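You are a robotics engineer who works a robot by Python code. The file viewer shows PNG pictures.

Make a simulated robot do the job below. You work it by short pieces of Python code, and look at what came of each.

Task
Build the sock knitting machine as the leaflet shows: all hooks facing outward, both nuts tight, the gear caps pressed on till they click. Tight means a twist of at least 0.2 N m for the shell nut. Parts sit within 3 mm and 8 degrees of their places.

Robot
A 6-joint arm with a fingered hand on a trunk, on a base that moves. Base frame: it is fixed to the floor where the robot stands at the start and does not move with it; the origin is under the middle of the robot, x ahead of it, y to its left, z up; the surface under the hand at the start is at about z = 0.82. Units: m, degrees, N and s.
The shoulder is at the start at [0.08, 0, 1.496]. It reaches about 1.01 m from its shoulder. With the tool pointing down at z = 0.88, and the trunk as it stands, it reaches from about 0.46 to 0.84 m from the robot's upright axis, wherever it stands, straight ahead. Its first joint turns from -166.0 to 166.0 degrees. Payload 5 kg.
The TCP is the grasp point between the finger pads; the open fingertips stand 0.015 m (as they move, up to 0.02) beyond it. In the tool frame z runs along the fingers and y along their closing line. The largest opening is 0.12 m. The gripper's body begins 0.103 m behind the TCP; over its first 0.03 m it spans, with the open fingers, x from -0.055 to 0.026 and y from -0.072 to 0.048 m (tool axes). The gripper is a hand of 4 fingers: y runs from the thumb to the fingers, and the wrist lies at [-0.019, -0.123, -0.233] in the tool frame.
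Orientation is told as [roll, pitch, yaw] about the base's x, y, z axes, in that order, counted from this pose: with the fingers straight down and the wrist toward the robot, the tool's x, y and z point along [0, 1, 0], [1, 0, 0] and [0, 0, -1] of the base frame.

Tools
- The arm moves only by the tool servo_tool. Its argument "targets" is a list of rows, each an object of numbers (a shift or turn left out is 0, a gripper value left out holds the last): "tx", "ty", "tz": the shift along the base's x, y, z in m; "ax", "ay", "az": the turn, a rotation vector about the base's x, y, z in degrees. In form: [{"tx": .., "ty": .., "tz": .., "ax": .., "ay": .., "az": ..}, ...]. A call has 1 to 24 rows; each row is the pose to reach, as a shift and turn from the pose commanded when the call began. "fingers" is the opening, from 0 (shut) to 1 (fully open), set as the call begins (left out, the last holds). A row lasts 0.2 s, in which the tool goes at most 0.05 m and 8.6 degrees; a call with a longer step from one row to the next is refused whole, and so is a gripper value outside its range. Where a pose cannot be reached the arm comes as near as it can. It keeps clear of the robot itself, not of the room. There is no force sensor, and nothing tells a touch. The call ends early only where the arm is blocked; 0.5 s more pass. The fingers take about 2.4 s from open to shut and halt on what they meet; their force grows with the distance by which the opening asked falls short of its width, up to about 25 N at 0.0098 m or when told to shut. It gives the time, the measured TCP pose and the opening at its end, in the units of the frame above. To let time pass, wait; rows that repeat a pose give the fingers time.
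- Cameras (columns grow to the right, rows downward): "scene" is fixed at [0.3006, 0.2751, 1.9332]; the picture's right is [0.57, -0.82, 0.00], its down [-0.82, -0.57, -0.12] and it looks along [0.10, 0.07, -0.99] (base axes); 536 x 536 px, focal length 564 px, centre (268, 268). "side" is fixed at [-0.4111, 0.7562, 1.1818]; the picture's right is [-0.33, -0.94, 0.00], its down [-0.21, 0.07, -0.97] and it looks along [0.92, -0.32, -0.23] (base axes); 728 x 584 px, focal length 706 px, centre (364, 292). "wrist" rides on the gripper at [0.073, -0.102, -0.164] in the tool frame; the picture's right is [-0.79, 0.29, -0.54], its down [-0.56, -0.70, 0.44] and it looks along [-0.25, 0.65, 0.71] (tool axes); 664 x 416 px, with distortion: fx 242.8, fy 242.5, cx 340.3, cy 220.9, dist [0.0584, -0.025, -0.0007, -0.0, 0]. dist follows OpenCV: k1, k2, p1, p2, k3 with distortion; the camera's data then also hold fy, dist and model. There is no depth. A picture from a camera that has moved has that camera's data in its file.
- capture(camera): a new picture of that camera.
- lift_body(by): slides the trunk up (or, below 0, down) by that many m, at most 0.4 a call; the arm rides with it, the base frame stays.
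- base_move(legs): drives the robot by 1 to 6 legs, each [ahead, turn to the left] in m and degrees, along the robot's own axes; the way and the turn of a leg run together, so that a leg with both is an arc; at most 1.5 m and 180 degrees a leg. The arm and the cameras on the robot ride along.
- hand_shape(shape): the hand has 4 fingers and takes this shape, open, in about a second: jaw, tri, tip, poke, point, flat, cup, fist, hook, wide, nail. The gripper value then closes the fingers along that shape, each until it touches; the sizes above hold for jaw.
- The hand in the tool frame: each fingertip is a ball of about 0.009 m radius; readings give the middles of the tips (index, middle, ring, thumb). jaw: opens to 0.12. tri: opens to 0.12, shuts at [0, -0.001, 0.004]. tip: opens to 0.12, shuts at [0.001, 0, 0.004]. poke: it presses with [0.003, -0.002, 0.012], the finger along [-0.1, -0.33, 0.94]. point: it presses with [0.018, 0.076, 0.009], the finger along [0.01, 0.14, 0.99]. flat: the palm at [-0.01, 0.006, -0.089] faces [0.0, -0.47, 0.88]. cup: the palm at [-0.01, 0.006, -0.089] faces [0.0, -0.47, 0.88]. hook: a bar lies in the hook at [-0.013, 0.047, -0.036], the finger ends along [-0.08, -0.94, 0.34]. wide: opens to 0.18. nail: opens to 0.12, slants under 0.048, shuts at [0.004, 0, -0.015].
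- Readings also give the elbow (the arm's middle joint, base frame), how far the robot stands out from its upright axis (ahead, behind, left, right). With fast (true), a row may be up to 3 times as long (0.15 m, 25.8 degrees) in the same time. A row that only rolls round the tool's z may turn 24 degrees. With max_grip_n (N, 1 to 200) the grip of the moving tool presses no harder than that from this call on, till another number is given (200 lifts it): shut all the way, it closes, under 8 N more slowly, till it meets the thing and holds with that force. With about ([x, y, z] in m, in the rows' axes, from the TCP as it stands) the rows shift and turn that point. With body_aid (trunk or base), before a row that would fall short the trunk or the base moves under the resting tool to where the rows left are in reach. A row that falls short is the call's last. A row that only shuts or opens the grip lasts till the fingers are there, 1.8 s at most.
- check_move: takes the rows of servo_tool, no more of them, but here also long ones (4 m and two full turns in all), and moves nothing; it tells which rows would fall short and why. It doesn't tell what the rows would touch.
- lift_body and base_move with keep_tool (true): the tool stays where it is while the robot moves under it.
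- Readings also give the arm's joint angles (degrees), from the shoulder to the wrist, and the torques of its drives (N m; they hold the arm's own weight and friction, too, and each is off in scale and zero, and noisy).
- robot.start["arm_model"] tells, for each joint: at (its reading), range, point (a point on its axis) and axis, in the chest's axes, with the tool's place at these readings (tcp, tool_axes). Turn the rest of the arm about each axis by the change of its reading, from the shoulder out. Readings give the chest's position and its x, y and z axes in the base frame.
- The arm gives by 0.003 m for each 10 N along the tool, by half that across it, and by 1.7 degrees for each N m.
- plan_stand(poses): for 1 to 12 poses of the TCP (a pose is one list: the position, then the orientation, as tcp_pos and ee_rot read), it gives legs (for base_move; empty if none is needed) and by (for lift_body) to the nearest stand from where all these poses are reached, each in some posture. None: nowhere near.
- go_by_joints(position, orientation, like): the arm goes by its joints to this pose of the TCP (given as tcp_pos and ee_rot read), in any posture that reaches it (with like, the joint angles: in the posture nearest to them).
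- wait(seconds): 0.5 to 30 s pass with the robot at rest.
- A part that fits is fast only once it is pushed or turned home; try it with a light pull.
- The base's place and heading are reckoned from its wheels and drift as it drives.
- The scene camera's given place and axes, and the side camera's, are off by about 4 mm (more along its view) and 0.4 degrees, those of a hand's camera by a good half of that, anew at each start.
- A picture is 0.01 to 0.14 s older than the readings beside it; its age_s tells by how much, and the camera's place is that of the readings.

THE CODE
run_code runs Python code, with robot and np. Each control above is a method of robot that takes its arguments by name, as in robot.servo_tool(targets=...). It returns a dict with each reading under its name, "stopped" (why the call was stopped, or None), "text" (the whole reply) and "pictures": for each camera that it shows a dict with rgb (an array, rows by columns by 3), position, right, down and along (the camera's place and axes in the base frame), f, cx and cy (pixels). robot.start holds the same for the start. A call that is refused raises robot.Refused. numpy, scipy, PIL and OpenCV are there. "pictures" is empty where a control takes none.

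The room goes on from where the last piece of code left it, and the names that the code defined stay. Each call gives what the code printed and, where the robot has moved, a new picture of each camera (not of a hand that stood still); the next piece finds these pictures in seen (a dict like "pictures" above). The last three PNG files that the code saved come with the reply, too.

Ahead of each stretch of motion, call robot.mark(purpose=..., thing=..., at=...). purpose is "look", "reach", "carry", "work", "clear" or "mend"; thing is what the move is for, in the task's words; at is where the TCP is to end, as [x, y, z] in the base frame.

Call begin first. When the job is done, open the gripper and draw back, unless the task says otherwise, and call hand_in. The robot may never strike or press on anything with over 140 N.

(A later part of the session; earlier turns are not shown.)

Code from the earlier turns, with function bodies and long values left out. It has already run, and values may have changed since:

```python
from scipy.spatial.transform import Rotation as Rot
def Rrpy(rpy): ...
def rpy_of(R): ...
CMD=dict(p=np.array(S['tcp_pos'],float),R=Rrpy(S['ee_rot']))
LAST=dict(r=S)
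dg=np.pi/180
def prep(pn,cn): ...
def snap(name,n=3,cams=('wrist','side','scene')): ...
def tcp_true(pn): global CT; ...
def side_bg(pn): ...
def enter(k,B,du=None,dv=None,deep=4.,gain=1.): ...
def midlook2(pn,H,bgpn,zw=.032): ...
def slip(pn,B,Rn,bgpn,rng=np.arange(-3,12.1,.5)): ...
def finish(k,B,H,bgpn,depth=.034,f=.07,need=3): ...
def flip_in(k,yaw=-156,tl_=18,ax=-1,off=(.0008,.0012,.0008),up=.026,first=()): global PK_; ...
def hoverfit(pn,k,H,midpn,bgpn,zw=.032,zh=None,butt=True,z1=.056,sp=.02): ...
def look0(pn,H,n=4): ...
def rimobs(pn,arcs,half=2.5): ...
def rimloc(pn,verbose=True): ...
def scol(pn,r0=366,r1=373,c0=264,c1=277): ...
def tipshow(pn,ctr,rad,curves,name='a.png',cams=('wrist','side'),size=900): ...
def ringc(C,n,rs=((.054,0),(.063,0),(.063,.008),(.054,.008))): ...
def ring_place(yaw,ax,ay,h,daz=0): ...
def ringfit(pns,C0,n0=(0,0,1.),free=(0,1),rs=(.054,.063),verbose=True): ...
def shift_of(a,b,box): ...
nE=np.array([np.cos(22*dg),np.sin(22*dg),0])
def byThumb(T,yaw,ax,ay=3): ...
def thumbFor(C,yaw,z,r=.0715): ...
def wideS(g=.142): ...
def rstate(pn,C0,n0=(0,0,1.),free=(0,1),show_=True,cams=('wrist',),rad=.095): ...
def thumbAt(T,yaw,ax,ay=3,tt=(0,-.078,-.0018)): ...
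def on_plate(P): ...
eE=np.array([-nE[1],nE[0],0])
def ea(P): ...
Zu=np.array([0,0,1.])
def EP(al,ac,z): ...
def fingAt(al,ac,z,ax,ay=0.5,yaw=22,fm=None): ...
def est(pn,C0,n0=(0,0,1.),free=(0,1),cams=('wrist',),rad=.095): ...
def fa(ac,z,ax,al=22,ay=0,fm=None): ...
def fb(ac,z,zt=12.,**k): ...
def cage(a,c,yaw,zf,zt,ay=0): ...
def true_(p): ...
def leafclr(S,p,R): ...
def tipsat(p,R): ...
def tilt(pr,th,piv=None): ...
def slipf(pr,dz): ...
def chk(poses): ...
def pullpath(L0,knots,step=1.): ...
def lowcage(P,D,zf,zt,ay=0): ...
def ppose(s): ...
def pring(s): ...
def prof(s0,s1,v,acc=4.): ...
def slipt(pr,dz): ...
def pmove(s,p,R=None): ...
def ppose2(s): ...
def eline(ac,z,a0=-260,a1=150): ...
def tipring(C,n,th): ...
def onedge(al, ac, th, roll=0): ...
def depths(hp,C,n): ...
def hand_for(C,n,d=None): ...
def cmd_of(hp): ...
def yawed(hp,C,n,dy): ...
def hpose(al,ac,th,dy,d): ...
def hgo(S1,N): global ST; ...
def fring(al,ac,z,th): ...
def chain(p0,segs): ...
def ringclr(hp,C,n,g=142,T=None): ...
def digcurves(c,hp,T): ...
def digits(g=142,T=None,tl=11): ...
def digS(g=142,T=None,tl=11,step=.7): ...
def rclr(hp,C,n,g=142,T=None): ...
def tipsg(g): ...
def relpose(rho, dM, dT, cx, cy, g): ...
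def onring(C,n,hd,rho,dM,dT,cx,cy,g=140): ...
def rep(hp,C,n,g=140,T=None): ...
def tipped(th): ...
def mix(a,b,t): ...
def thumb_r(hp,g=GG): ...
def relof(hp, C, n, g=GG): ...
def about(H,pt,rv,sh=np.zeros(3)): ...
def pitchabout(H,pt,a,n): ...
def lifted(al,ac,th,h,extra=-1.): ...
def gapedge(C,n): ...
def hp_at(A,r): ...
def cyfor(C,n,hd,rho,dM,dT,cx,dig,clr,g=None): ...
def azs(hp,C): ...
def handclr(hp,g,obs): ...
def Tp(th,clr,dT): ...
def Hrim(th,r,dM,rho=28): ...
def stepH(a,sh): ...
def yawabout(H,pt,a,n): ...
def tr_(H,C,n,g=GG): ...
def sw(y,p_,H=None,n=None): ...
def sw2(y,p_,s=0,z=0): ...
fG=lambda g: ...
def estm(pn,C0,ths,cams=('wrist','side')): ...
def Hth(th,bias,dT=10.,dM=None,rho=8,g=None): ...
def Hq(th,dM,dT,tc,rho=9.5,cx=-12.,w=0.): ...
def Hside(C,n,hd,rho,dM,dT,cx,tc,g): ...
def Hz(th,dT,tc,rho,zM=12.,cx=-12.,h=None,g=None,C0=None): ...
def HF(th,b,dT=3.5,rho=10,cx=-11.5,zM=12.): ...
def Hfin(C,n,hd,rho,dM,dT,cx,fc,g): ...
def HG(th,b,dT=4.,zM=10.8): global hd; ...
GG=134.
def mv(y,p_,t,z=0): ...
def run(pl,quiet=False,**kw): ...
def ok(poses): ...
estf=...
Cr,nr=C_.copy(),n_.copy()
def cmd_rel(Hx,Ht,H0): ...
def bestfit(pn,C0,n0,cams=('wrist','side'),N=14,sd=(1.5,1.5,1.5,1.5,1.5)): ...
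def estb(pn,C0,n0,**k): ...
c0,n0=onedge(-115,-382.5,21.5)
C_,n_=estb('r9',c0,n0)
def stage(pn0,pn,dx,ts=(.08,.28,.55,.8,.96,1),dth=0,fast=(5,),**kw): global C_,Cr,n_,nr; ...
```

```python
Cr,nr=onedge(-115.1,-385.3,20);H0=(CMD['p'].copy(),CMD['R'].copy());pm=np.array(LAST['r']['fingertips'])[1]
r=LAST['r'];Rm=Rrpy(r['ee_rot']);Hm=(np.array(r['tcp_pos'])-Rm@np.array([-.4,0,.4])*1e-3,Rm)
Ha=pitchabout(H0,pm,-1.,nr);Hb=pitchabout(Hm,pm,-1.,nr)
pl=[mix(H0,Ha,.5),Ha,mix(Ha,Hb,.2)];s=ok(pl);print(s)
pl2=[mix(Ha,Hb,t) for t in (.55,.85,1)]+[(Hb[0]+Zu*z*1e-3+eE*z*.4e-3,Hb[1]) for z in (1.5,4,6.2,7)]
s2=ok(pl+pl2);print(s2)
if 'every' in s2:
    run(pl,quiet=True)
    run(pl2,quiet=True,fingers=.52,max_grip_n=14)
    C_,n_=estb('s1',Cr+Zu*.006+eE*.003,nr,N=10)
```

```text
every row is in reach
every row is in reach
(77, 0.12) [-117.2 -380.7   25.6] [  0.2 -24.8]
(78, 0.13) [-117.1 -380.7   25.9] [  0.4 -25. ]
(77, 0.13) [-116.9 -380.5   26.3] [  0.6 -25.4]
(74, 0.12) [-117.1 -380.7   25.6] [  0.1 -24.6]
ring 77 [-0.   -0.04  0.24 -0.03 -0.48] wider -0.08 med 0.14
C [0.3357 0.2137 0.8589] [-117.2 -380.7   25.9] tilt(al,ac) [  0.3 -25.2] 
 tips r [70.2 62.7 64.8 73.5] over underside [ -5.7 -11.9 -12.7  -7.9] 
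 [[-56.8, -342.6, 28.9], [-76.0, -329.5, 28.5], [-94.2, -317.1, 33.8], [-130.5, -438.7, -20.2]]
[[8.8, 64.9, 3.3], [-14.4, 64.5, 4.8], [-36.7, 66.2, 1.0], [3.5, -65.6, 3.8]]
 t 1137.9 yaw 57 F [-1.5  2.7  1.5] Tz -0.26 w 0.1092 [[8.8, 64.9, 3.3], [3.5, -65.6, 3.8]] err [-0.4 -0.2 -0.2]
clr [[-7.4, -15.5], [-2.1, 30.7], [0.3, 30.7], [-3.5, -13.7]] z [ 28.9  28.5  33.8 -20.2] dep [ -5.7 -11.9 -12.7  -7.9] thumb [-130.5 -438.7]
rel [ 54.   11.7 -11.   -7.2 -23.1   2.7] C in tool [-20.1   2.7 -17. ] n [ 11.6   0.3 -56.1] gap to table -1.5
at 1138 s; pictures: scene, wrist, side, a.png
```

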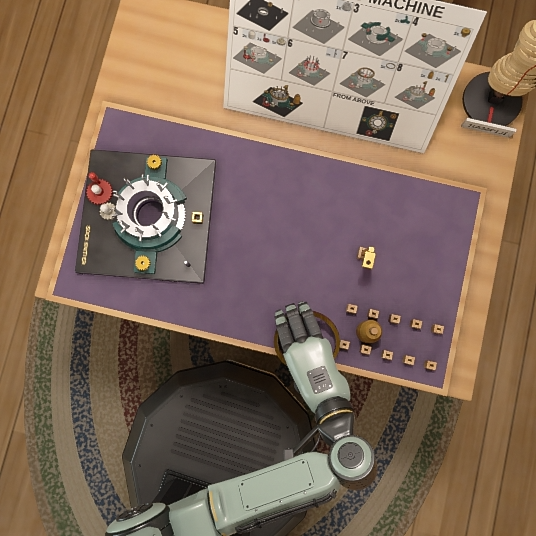

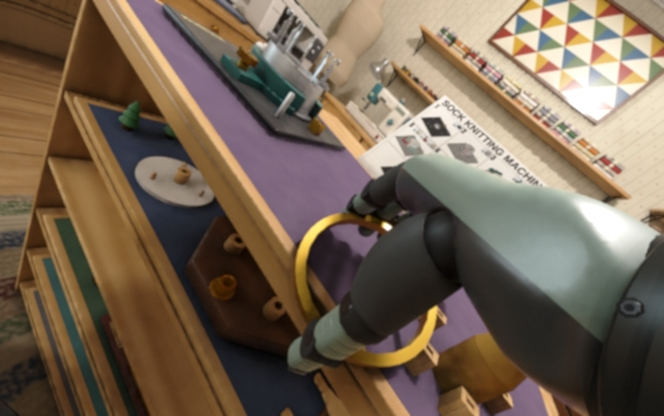

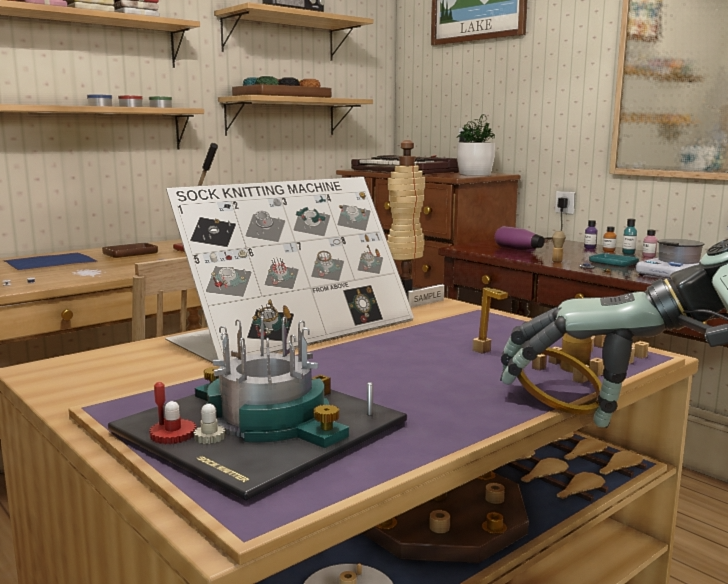

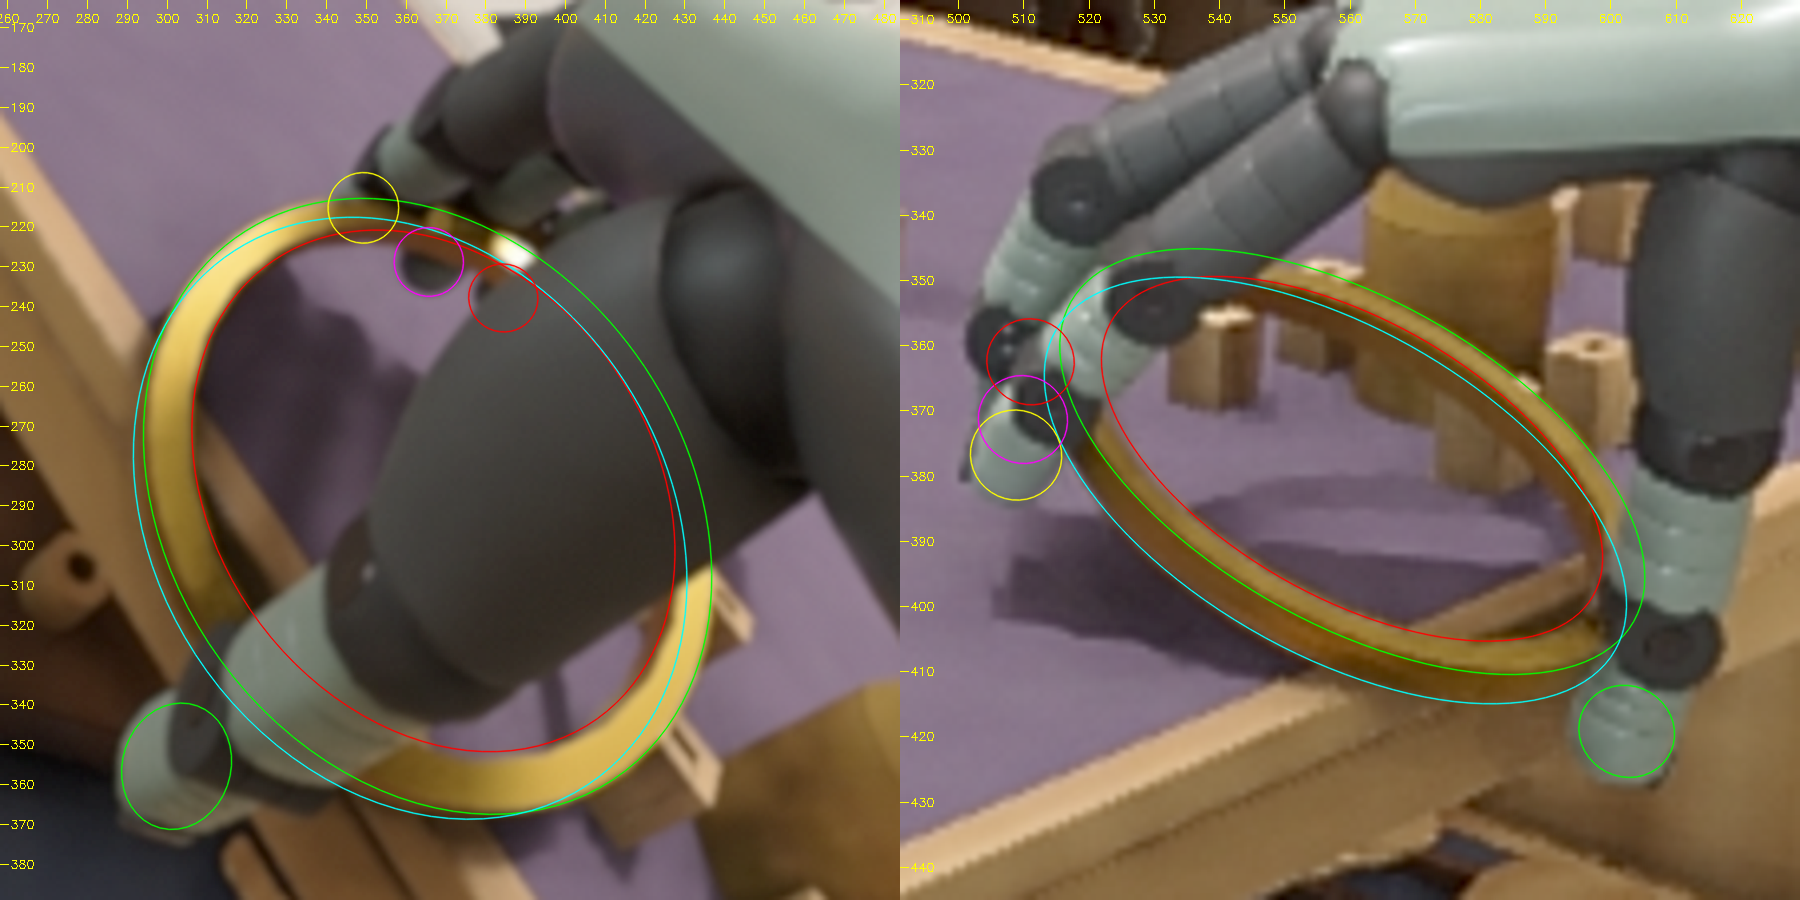

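```python
stage('s1','s2',[0,-4,0,-4,10,1.5],ts=(.06,.2,.4,.62,.82,.96,1),dth=-5.5,fingers=.615,max_grip_n=8)
```

```text
every row is in reach [ -4.  -18.7  56.1]
(71, 0.11) [-116.9 -379.3   23.9] [  0.3 -22.2]
(71, 0.14) [-117.1 -379.4   23. ] [ -0.4 -21.5]
(69, 0.15) [-117.1 -379.    21.8] [ -1.6 -20.8]
(69, 0.15) [-117.1 -379.    21.8] [ -1.6 -20.8]
ring 71 [-0.09 -0.17 -0.24  0.1   0.22] wider 0.05 med 0.13
C [0.3368 0.2143 0.8567] [-117.  -379.5   23.7] tilt(al,ac) [  0.2 -22. ] 
 tips r [68.9 60.7 65.4 76.1] over underside [ -6.7 -11.9 -11.4  -7.1] 
 [[-58.3, -340.6, 23.8], [-80.2, -327.3, 23.7], [-97.9, -314.3, 29.7], [-135.3, -442.0, -18.6]]
[[11.1, 65.3, 3.8], [-14.5, 63.7, 5.0], [-36.7, 66.2, 1.0], [5.9, -68.8, 3.2]]
 t 1139.7 yaw 57 F [-12.9  -2.7   6.3] Tz -0.62 w 0.1138 [[11.1, 65.3, 3.8], [5.9, -68.8, 3.2]] err [ 5.6  0.9 -1.9]
clr [[-8.6, -56.4], [-3.6, 32.5], [0.0, 30.5], [-0.4, -15.4]] z [ 23.8  23.7  29.7 -18.6] dep [ -6.7 -11.9 -11.4  -7.1] thumb [-135.3 -442. ]
rel [ 54.8   9.  -10.8  -7.1 -18.4   3.2] C in tool [-16.2   3.2 -15.5] n [  9.    0.1 -56.6] gap to table -1.1
at 1140 s; pictures: scene, wrist, side, a.png
```

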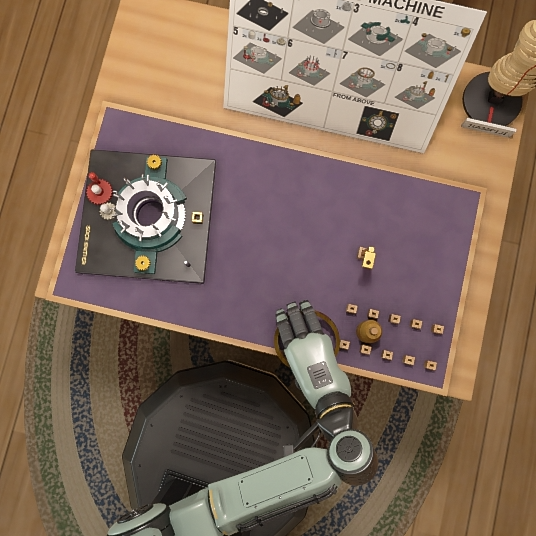

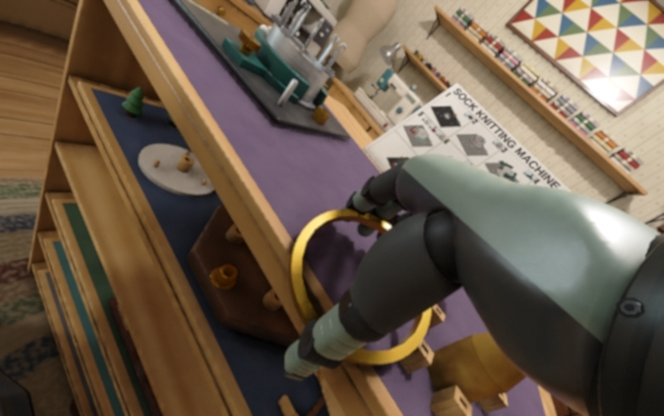

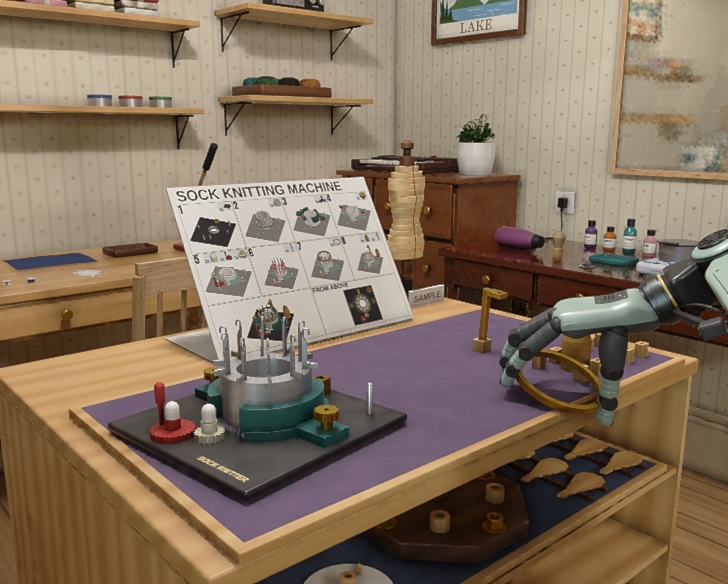

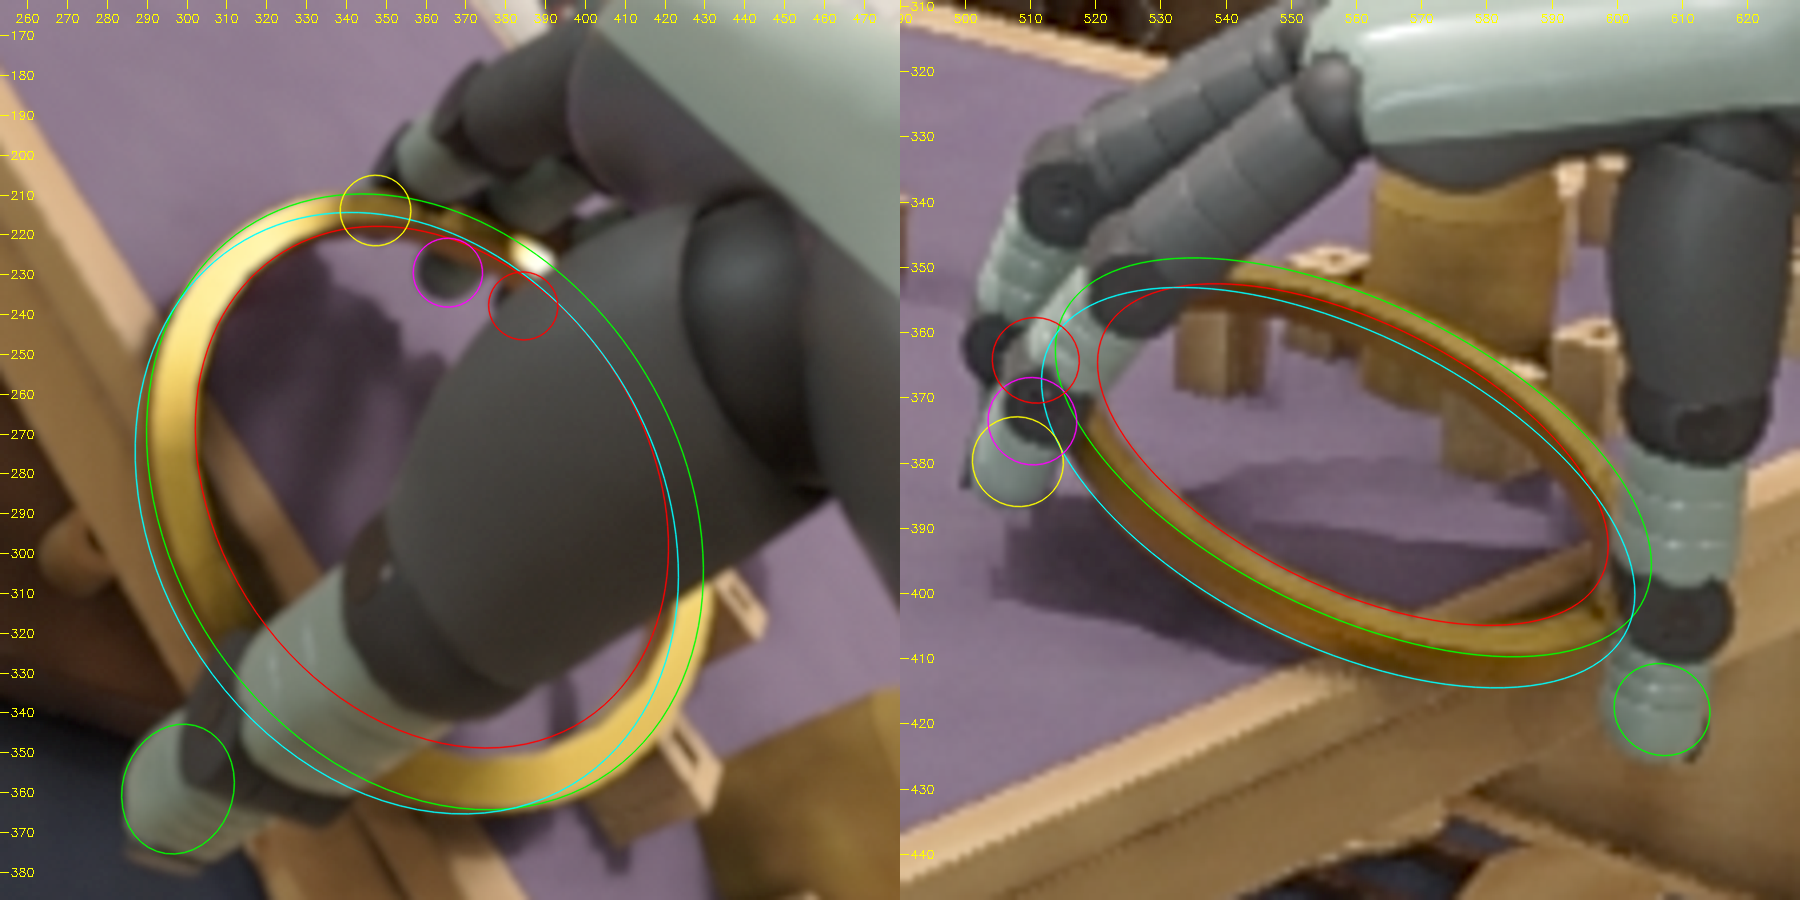

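```python
LAST['r']=robot.wait(seconds=1.5);C_,n_=estb('s3',C_,n_,N=6)
```

```text
(75, 0.15) [-117.2 -379.4   23.5] [ -0.1 -22. ]
(72, 0.14) [-116.9 -379.2   23.8] [ -0.1 -22.1]
(69, 0.13) [-117.1 -378.6   21.2] [ -2.6 -20.5]
(73, 0.15) [-117.1 -379.4   23.6] [ -0.1 -22.1]
ring 73 [-0.02  0.1   0.12 -0.03 -0.1 ] wider 0.01 med 0.15
C [0.3369 0.2143 0.8567] [-117.1 -379.4   23.7] tilt(al,ac) [ -0.1 -22. ] 
 tips r [69.  59.9 64.2 76.2] over underside [ -7.  -11.7 -10.   -6.6] 
 [[-58.3, -340.2, 23.8], [-80.1, -328.3, 23.7], [-97.0, -316.2, 30.6], [-137.3, -441.5, -18.1]]
[[11.1, 65.3, 3.8], [-13.6, 62.7, 4.7], [-34.8, 65.1, -0.3], [4.3, -69.7, 2.6]]
 t 1141.2 yaw 57 F [-12.1  -2.9   7.3] Tz -0.65 w 0.1129 [[11.1, 65.3, 3.8], [4.3, -69.7, 2.6]] err [ 5.3  1.3 -1.9]
clr [[-8.5, -0.0], [-4.3, 35.5], [-1.7, 31.2], [-0.2, -13.8]] z [ 23.8  23.7  30.6 -18.1] dep [ -7.  -11.7 -10.   -6.6] thumb [-137.3 -441.5]
rel [ 54.8   8.8 -11.1  -7.  -18.2   3. ] C in tool [-16.    3.  -15.5] n [  8.8  -0.1 -56.6] gap to table -1.0
at 1141 s; pictures: scene, wrist, side, a.png
```

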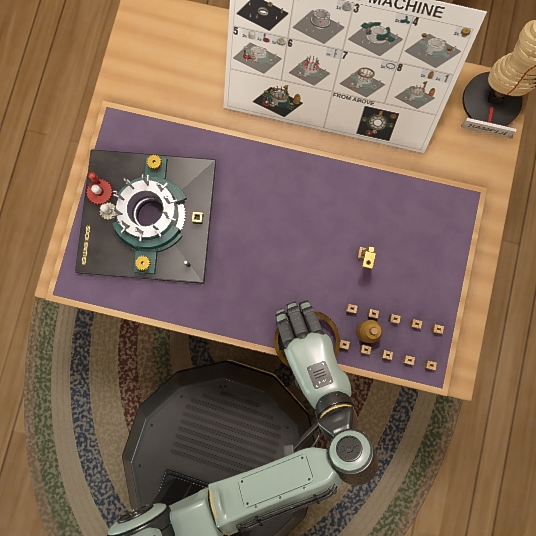

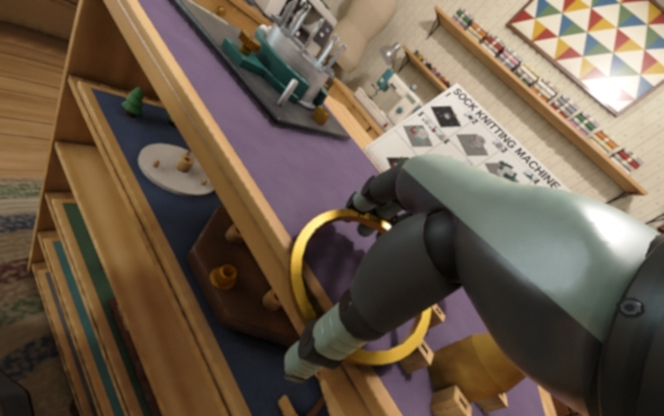

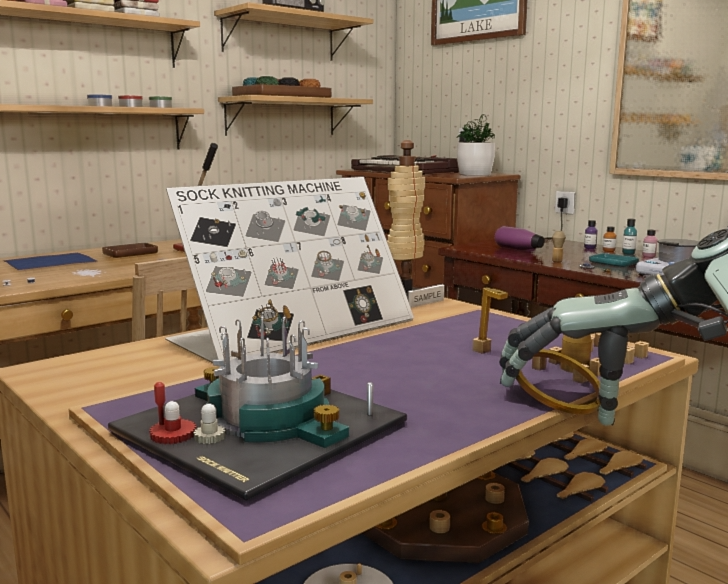

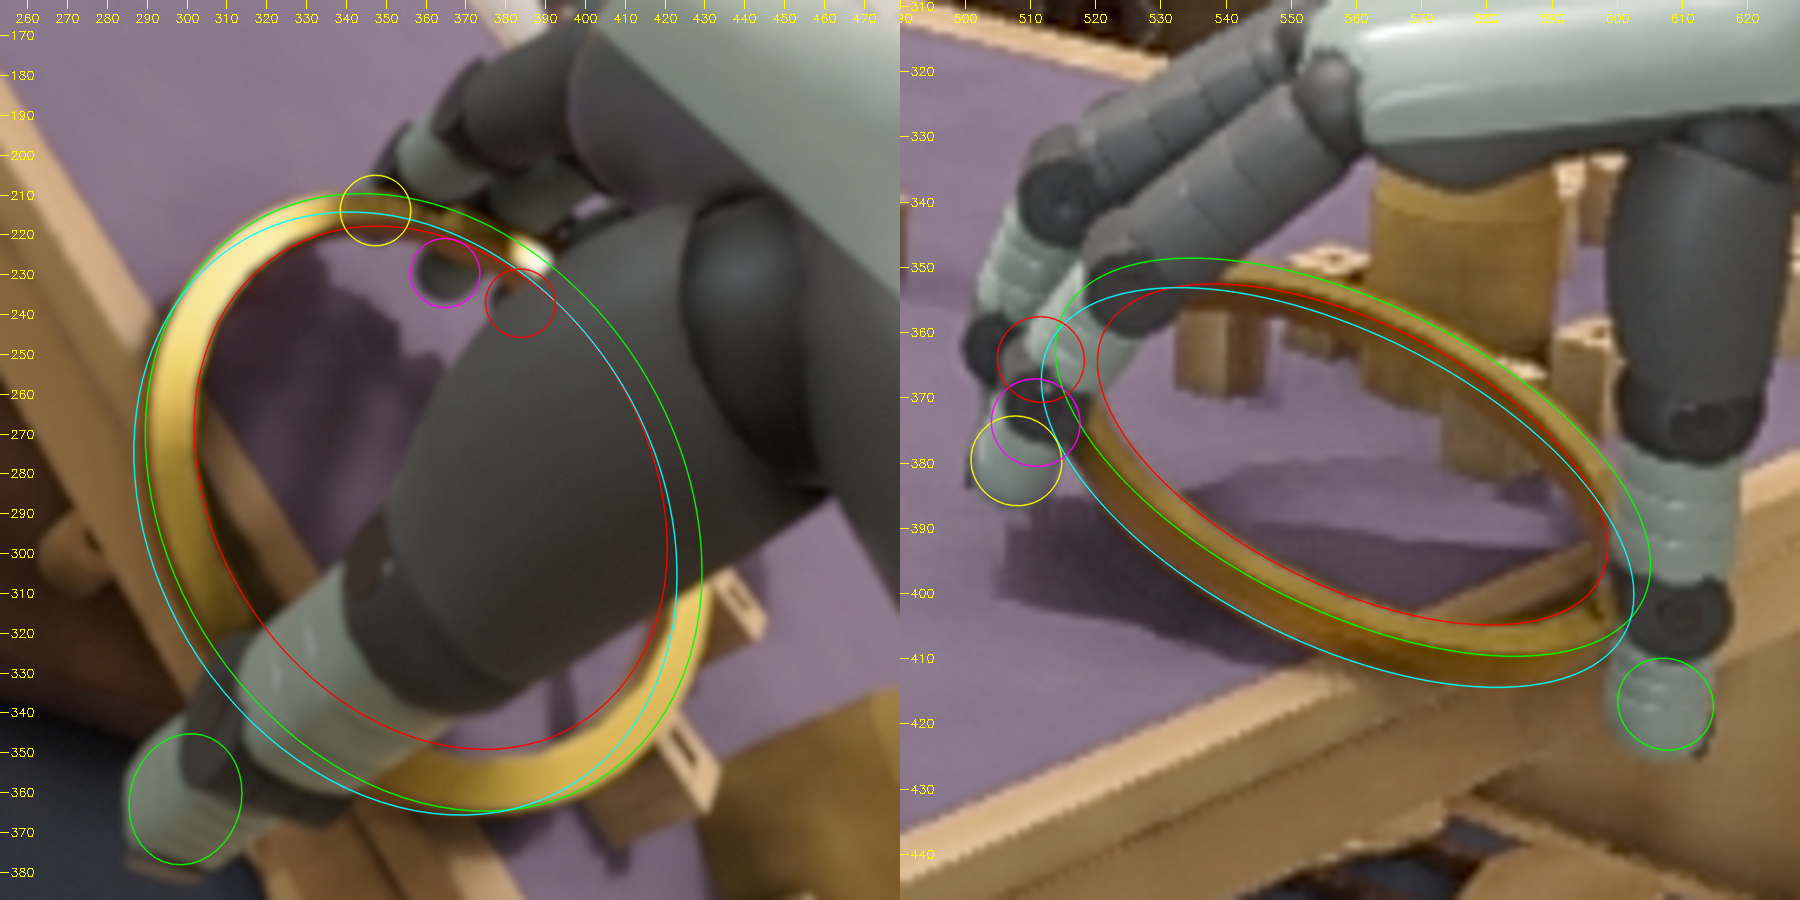

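```python
stage('s3','s4',[0,-1.5,0,-1,6,1.],ts=(.1,.35,.65,.9,1),dth=-1.5,fingers=.637)
```

```text
every row is in reach [ -4.5 -17.8  56.7]
(78, 0.13) [-117.5 -378.5   22.5] [ -0.6 -21.1]
(77, 0.14) [-117.5 -378.5   22.5] [ -0.5 -21.2]
(76, 0.14) [-117.5 -378.5   22.5] [ -0.5 -21.1]
(76, 0.15) [-117.6 -378.5   22.5] [ -0.5 -21.2]
ring 76 [-0.11 -0.08 -0.13  0.01  0.19] wider 0.02 med 0.17
C [0.3377 0.2142 0.8553] [-117.5 -378.6   22.3] tilt(al,ac) [ -0.6 -20.9] 
 tips r [72.7 60.3 66.2 78.3] over underside [ -7.4 -14.4 -12.1  -8.9] 
 [[-60.8, -330.7, 25.2], [-86.0, -322.6, 20.6], [-104.8, -310.8, 27.5], [-144.0, -440.9, -20.5]]
[[11.7, 75.3, 0.5], [-13.4, 66.7, 4.5], [-36.1, 68.0, -0.6], [5.2, -70.0, 1.7]]
 t 1142.7 yaw 56 F [-9.3 -2.4  0.8] Tz -0.52 w 0.1226 [[11.7, 75.3, 0.5], [5.2, -70.0, 1.7]] err [3.6 0.5 1.4]
clr [[-5.3, -23.5], [-2.4, 34.1], [1.0, 32.0], [1.4, -21.3]] z [ 25.2  20.6  27.5 -20.5] dep [ -7.4 -14.4 -12.1  -8.9] thumb [-144.  -440.9]
rel [ 54.5   6.9 -14.  -10.1 -11.6   6.4] C in tool [ -9.6   6.4 -17.4] n [  6.9  -0.2 -56.9] gap to table -2.5
at 1143 s; pictures: scene, wrist, side, a.png
```

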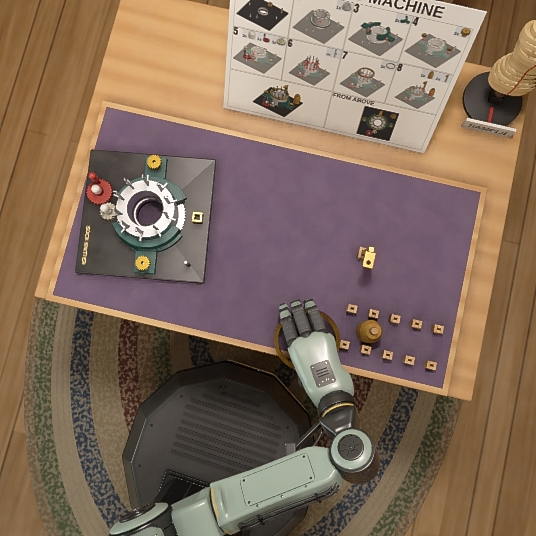

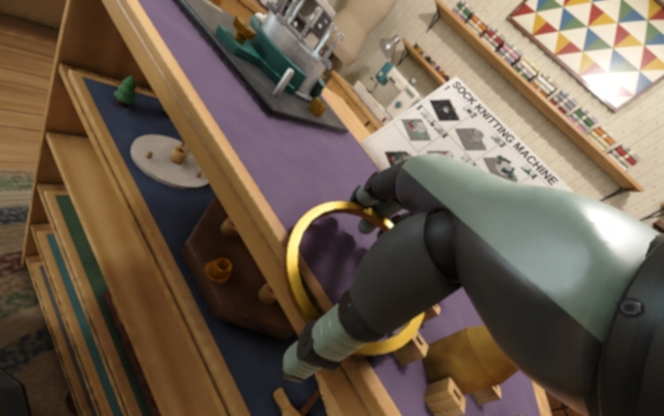

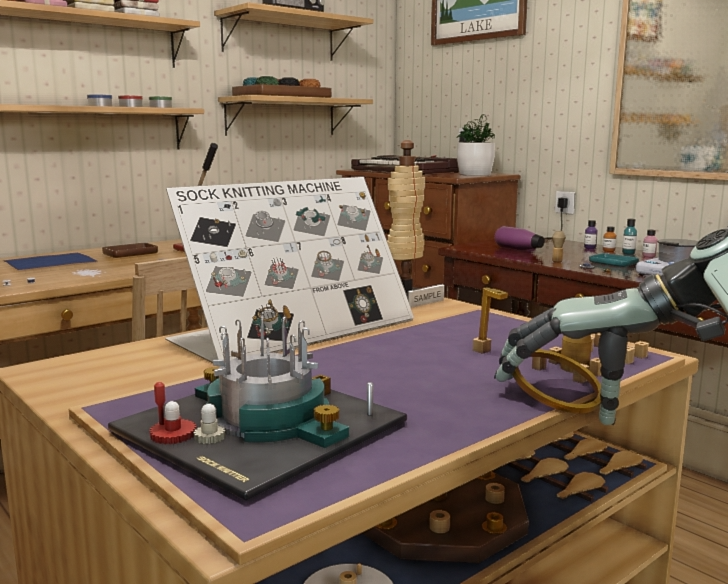

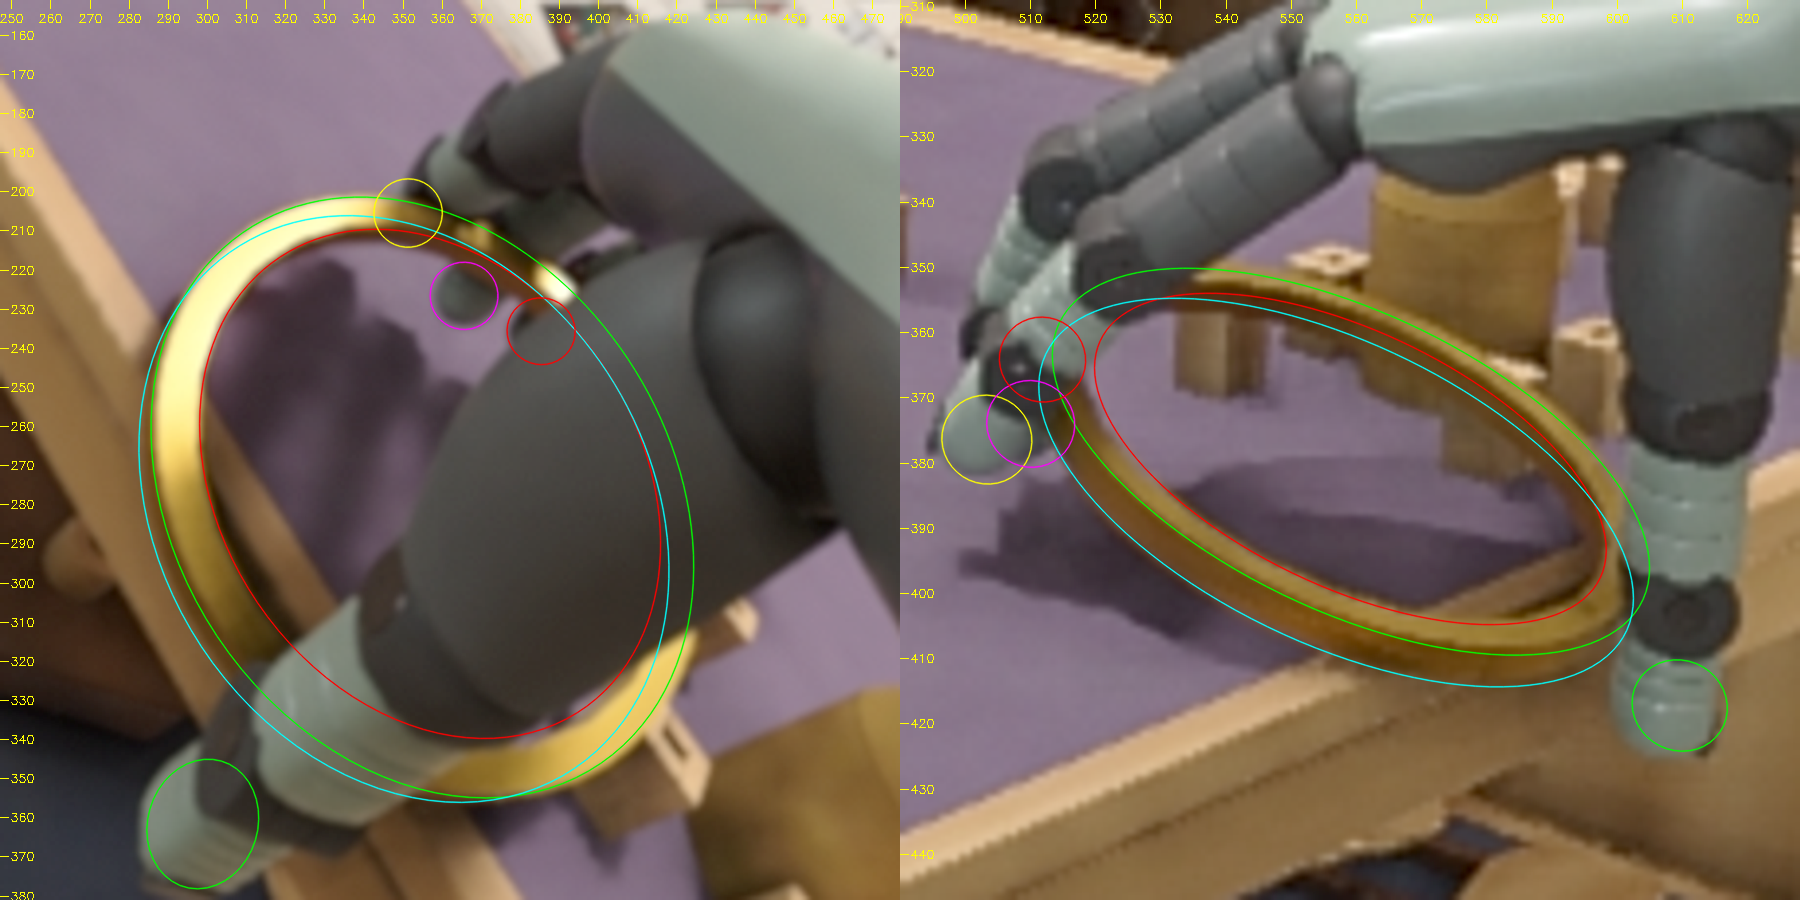

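```python
stage('s4','s5',[0,-2,1.5,0,7.5,-1.],ts=(.1,.35,.65,.9,1),dth=0)
```

```text
every row is in reach [ -6.4 -18.5  56.4]
(75, 0.15) [-117.2 -376.9   21.8] [ -2.  -19.6]
(80, 0.17) [-117.1 -377.1   23.6] [ -0.3 -20.8]
(76, 0.16) [-117.2 -376.8   21.5] [ -2.3 -19.5]
(76, 0.16) [-117.2 -376.8   21.5] [ -2.3 -19.4]
ring 76 [-0.09 -0.06  0.15 -0.14 -0.14] wider -0.06 med 0.16
C [0.3391 0.2151 0.8549] [-117.2 -377.    21.9] tilt(al,ac) [ -1.9 -19.6] 
 tips r [69.5 61.3 65.7 77.3] over underside [ -6.6 -13.2 -10.1 -10.2] 
 [[-64.8, -329.1, 25.6], [-88.7, -318.7, 21.6], [-109.2, -309.5, 27.5], [-146.3, -437.4, -20.5]]
[[11.9, 73.1, -0.4], [-13.3, 67.1, 4.8], [-36.0, 65.0, 0.5], [6.9, -69.9, 3.1]]
 t 1143.9 yaw 57 F [-13.8  -2.6   3.4] Tz -0.57 w 0.124 [[11.9, 73.1, -0.4], [6.9, -69.9, 3.1]] err [ 6.1  1.5 -0.1]
clr [[-7.5, -19.5], [-2.3, 31.7], [-0.7, 27.3], [0.4, -20.5]] z [ 25.6  21.6  27.5 -20.5] dep [ -6.6 -13.2 -10.1 -10.2] thumb [-146.3 -437.4]
rel [ 55.2   3.1 -12.4  -9.7  -6.7   6.1] C in tool [ -5.8   6.1 -15.9] n [  3.1  -0.1 -57.2] gap to table -2.9
at 1144 s; pictures: scene, wrist, side, a.png
```

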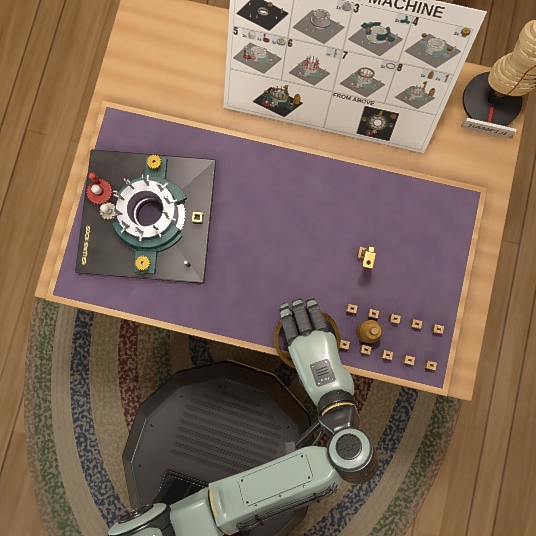

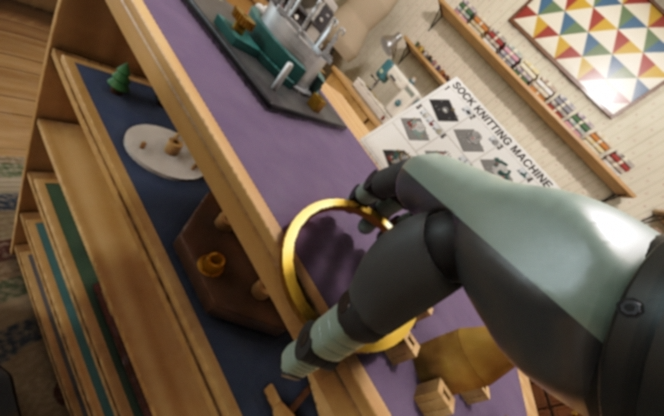

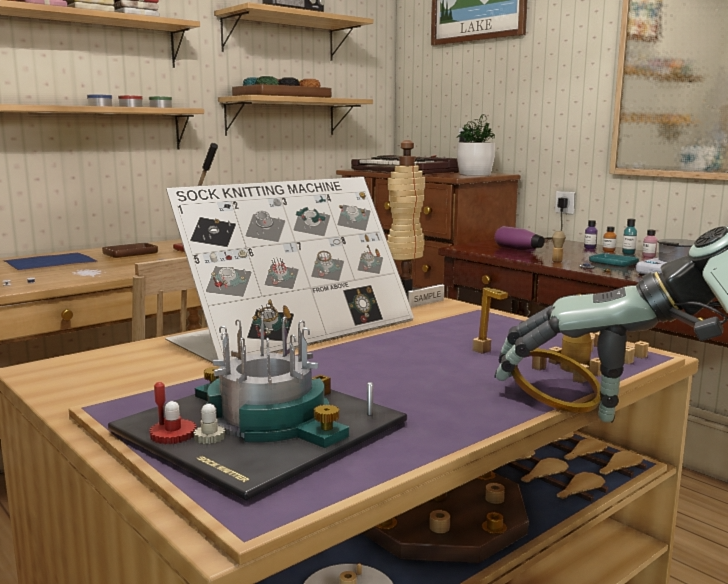

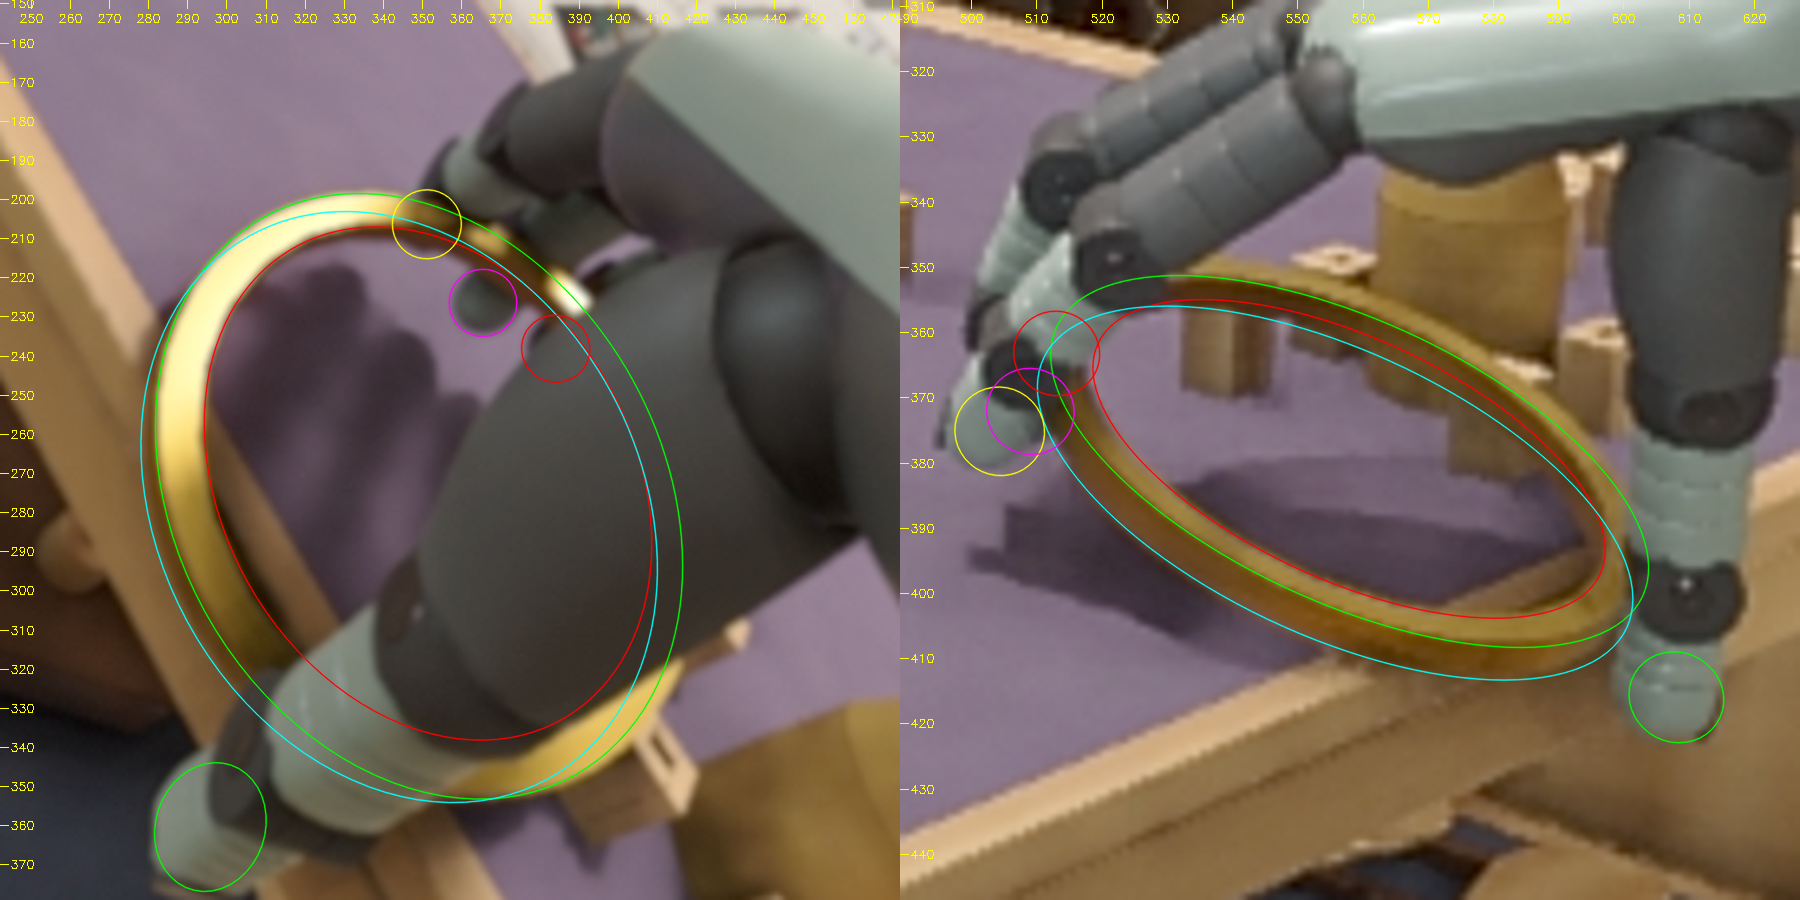

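```python
Cr,nr=onedge(-117.1,-377.1,20.8);H0=(CMD['p'].copy(),CMD['R'].copy())
r=LAST['r'];Rm=Rrpy(r['ee_rot']);xv=Rm[:,0]-nr*(Rm[:,0]@nr);Hb=(np.array(r['tcp_pos'])-Rm@np.array([-.4,0,.4])*1e-3+xv*.004,Rm)
pl=[mix(H0,Hb,t) for t in (.2,.55,.85)];pl2=[Hb,Hb]+[(Hb[0]+Zu*z*1e-3+eE*z*.5e-3,Hb[1]) for z in (1.5,4.5,7.2,8)]
s=ok(pl+pl2);print(s)
if 'every' in s:
    run(pl,quiet=True)
    run(pl2,quiet=True,fingers=.52,max_grip_n=14)
    C_,n_=estb('s6',Cr+Zu*.007+eE*.004,nr,N=10)
```

```text
every row is in reach
(93, 0.1) [-111.4 -378.4   29.3] [  2.5 -22.5]
(92, 0.1) [-111.4 -378.4   29.3] [  2.4 -22.6]
(94, 0.11) [-111.4 -378.3   29.3] [  2.5 -22.5]
(93, 0.11) [-111.4 -378.4   29.3] [  2.5 -22.5]
ring 91 [-0.11 -0.04 -0.04  0.05 -0.05] wider -0.34 med 0.11
C [0.3355 0.2199 0.8623] [-111.4 -378.5   29.3] tilt(al,ac) [  2.4 -22.6] 
 tips r [67.8 58.9 66.1 76.2] over underside [ -7.5 -14.2 -13.6  -9.9] 
 [[-60.9, -330.6, 30.6], [-85.1, -321.3, 28.5], [-102.3, -309.8, 34.8], [-140.6, -436.8, -14.0]]
[[9.9, 70.5, 1.2], [-15.1, 64.0, 4.3], [-36.3, 65.6, 0.7], [5.3, -69.5, 3.4]]
 t 1146.4 yaw 57 F [ 0.8  0.7 -2.9] Tz -0.39 w 0.1156 [[9.9, 70.5, 1.2], [5.3, -69.5, 3.4]] err [-1.3 -1.1  1.6]
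clr [[-8.8, -0.0], [-3.6, 31.9], [1.7, 31.8], [-1.0, -19.6]] z [ 30.6  28.5  34.8 -14. ] dep [ -7.5 -14.2 -13.6  -9.9] thumb [-140.6 -436.8]
rel [ 54.4   8.2 -13.7  -9.6  -8.7   5.3] C in tool [ -6.4   5.2 -16.6] n [  8.2  -0.2 -56.7] gap to table 1.6
at 1146 s; pictures: scene, wrist, side, a.png
```

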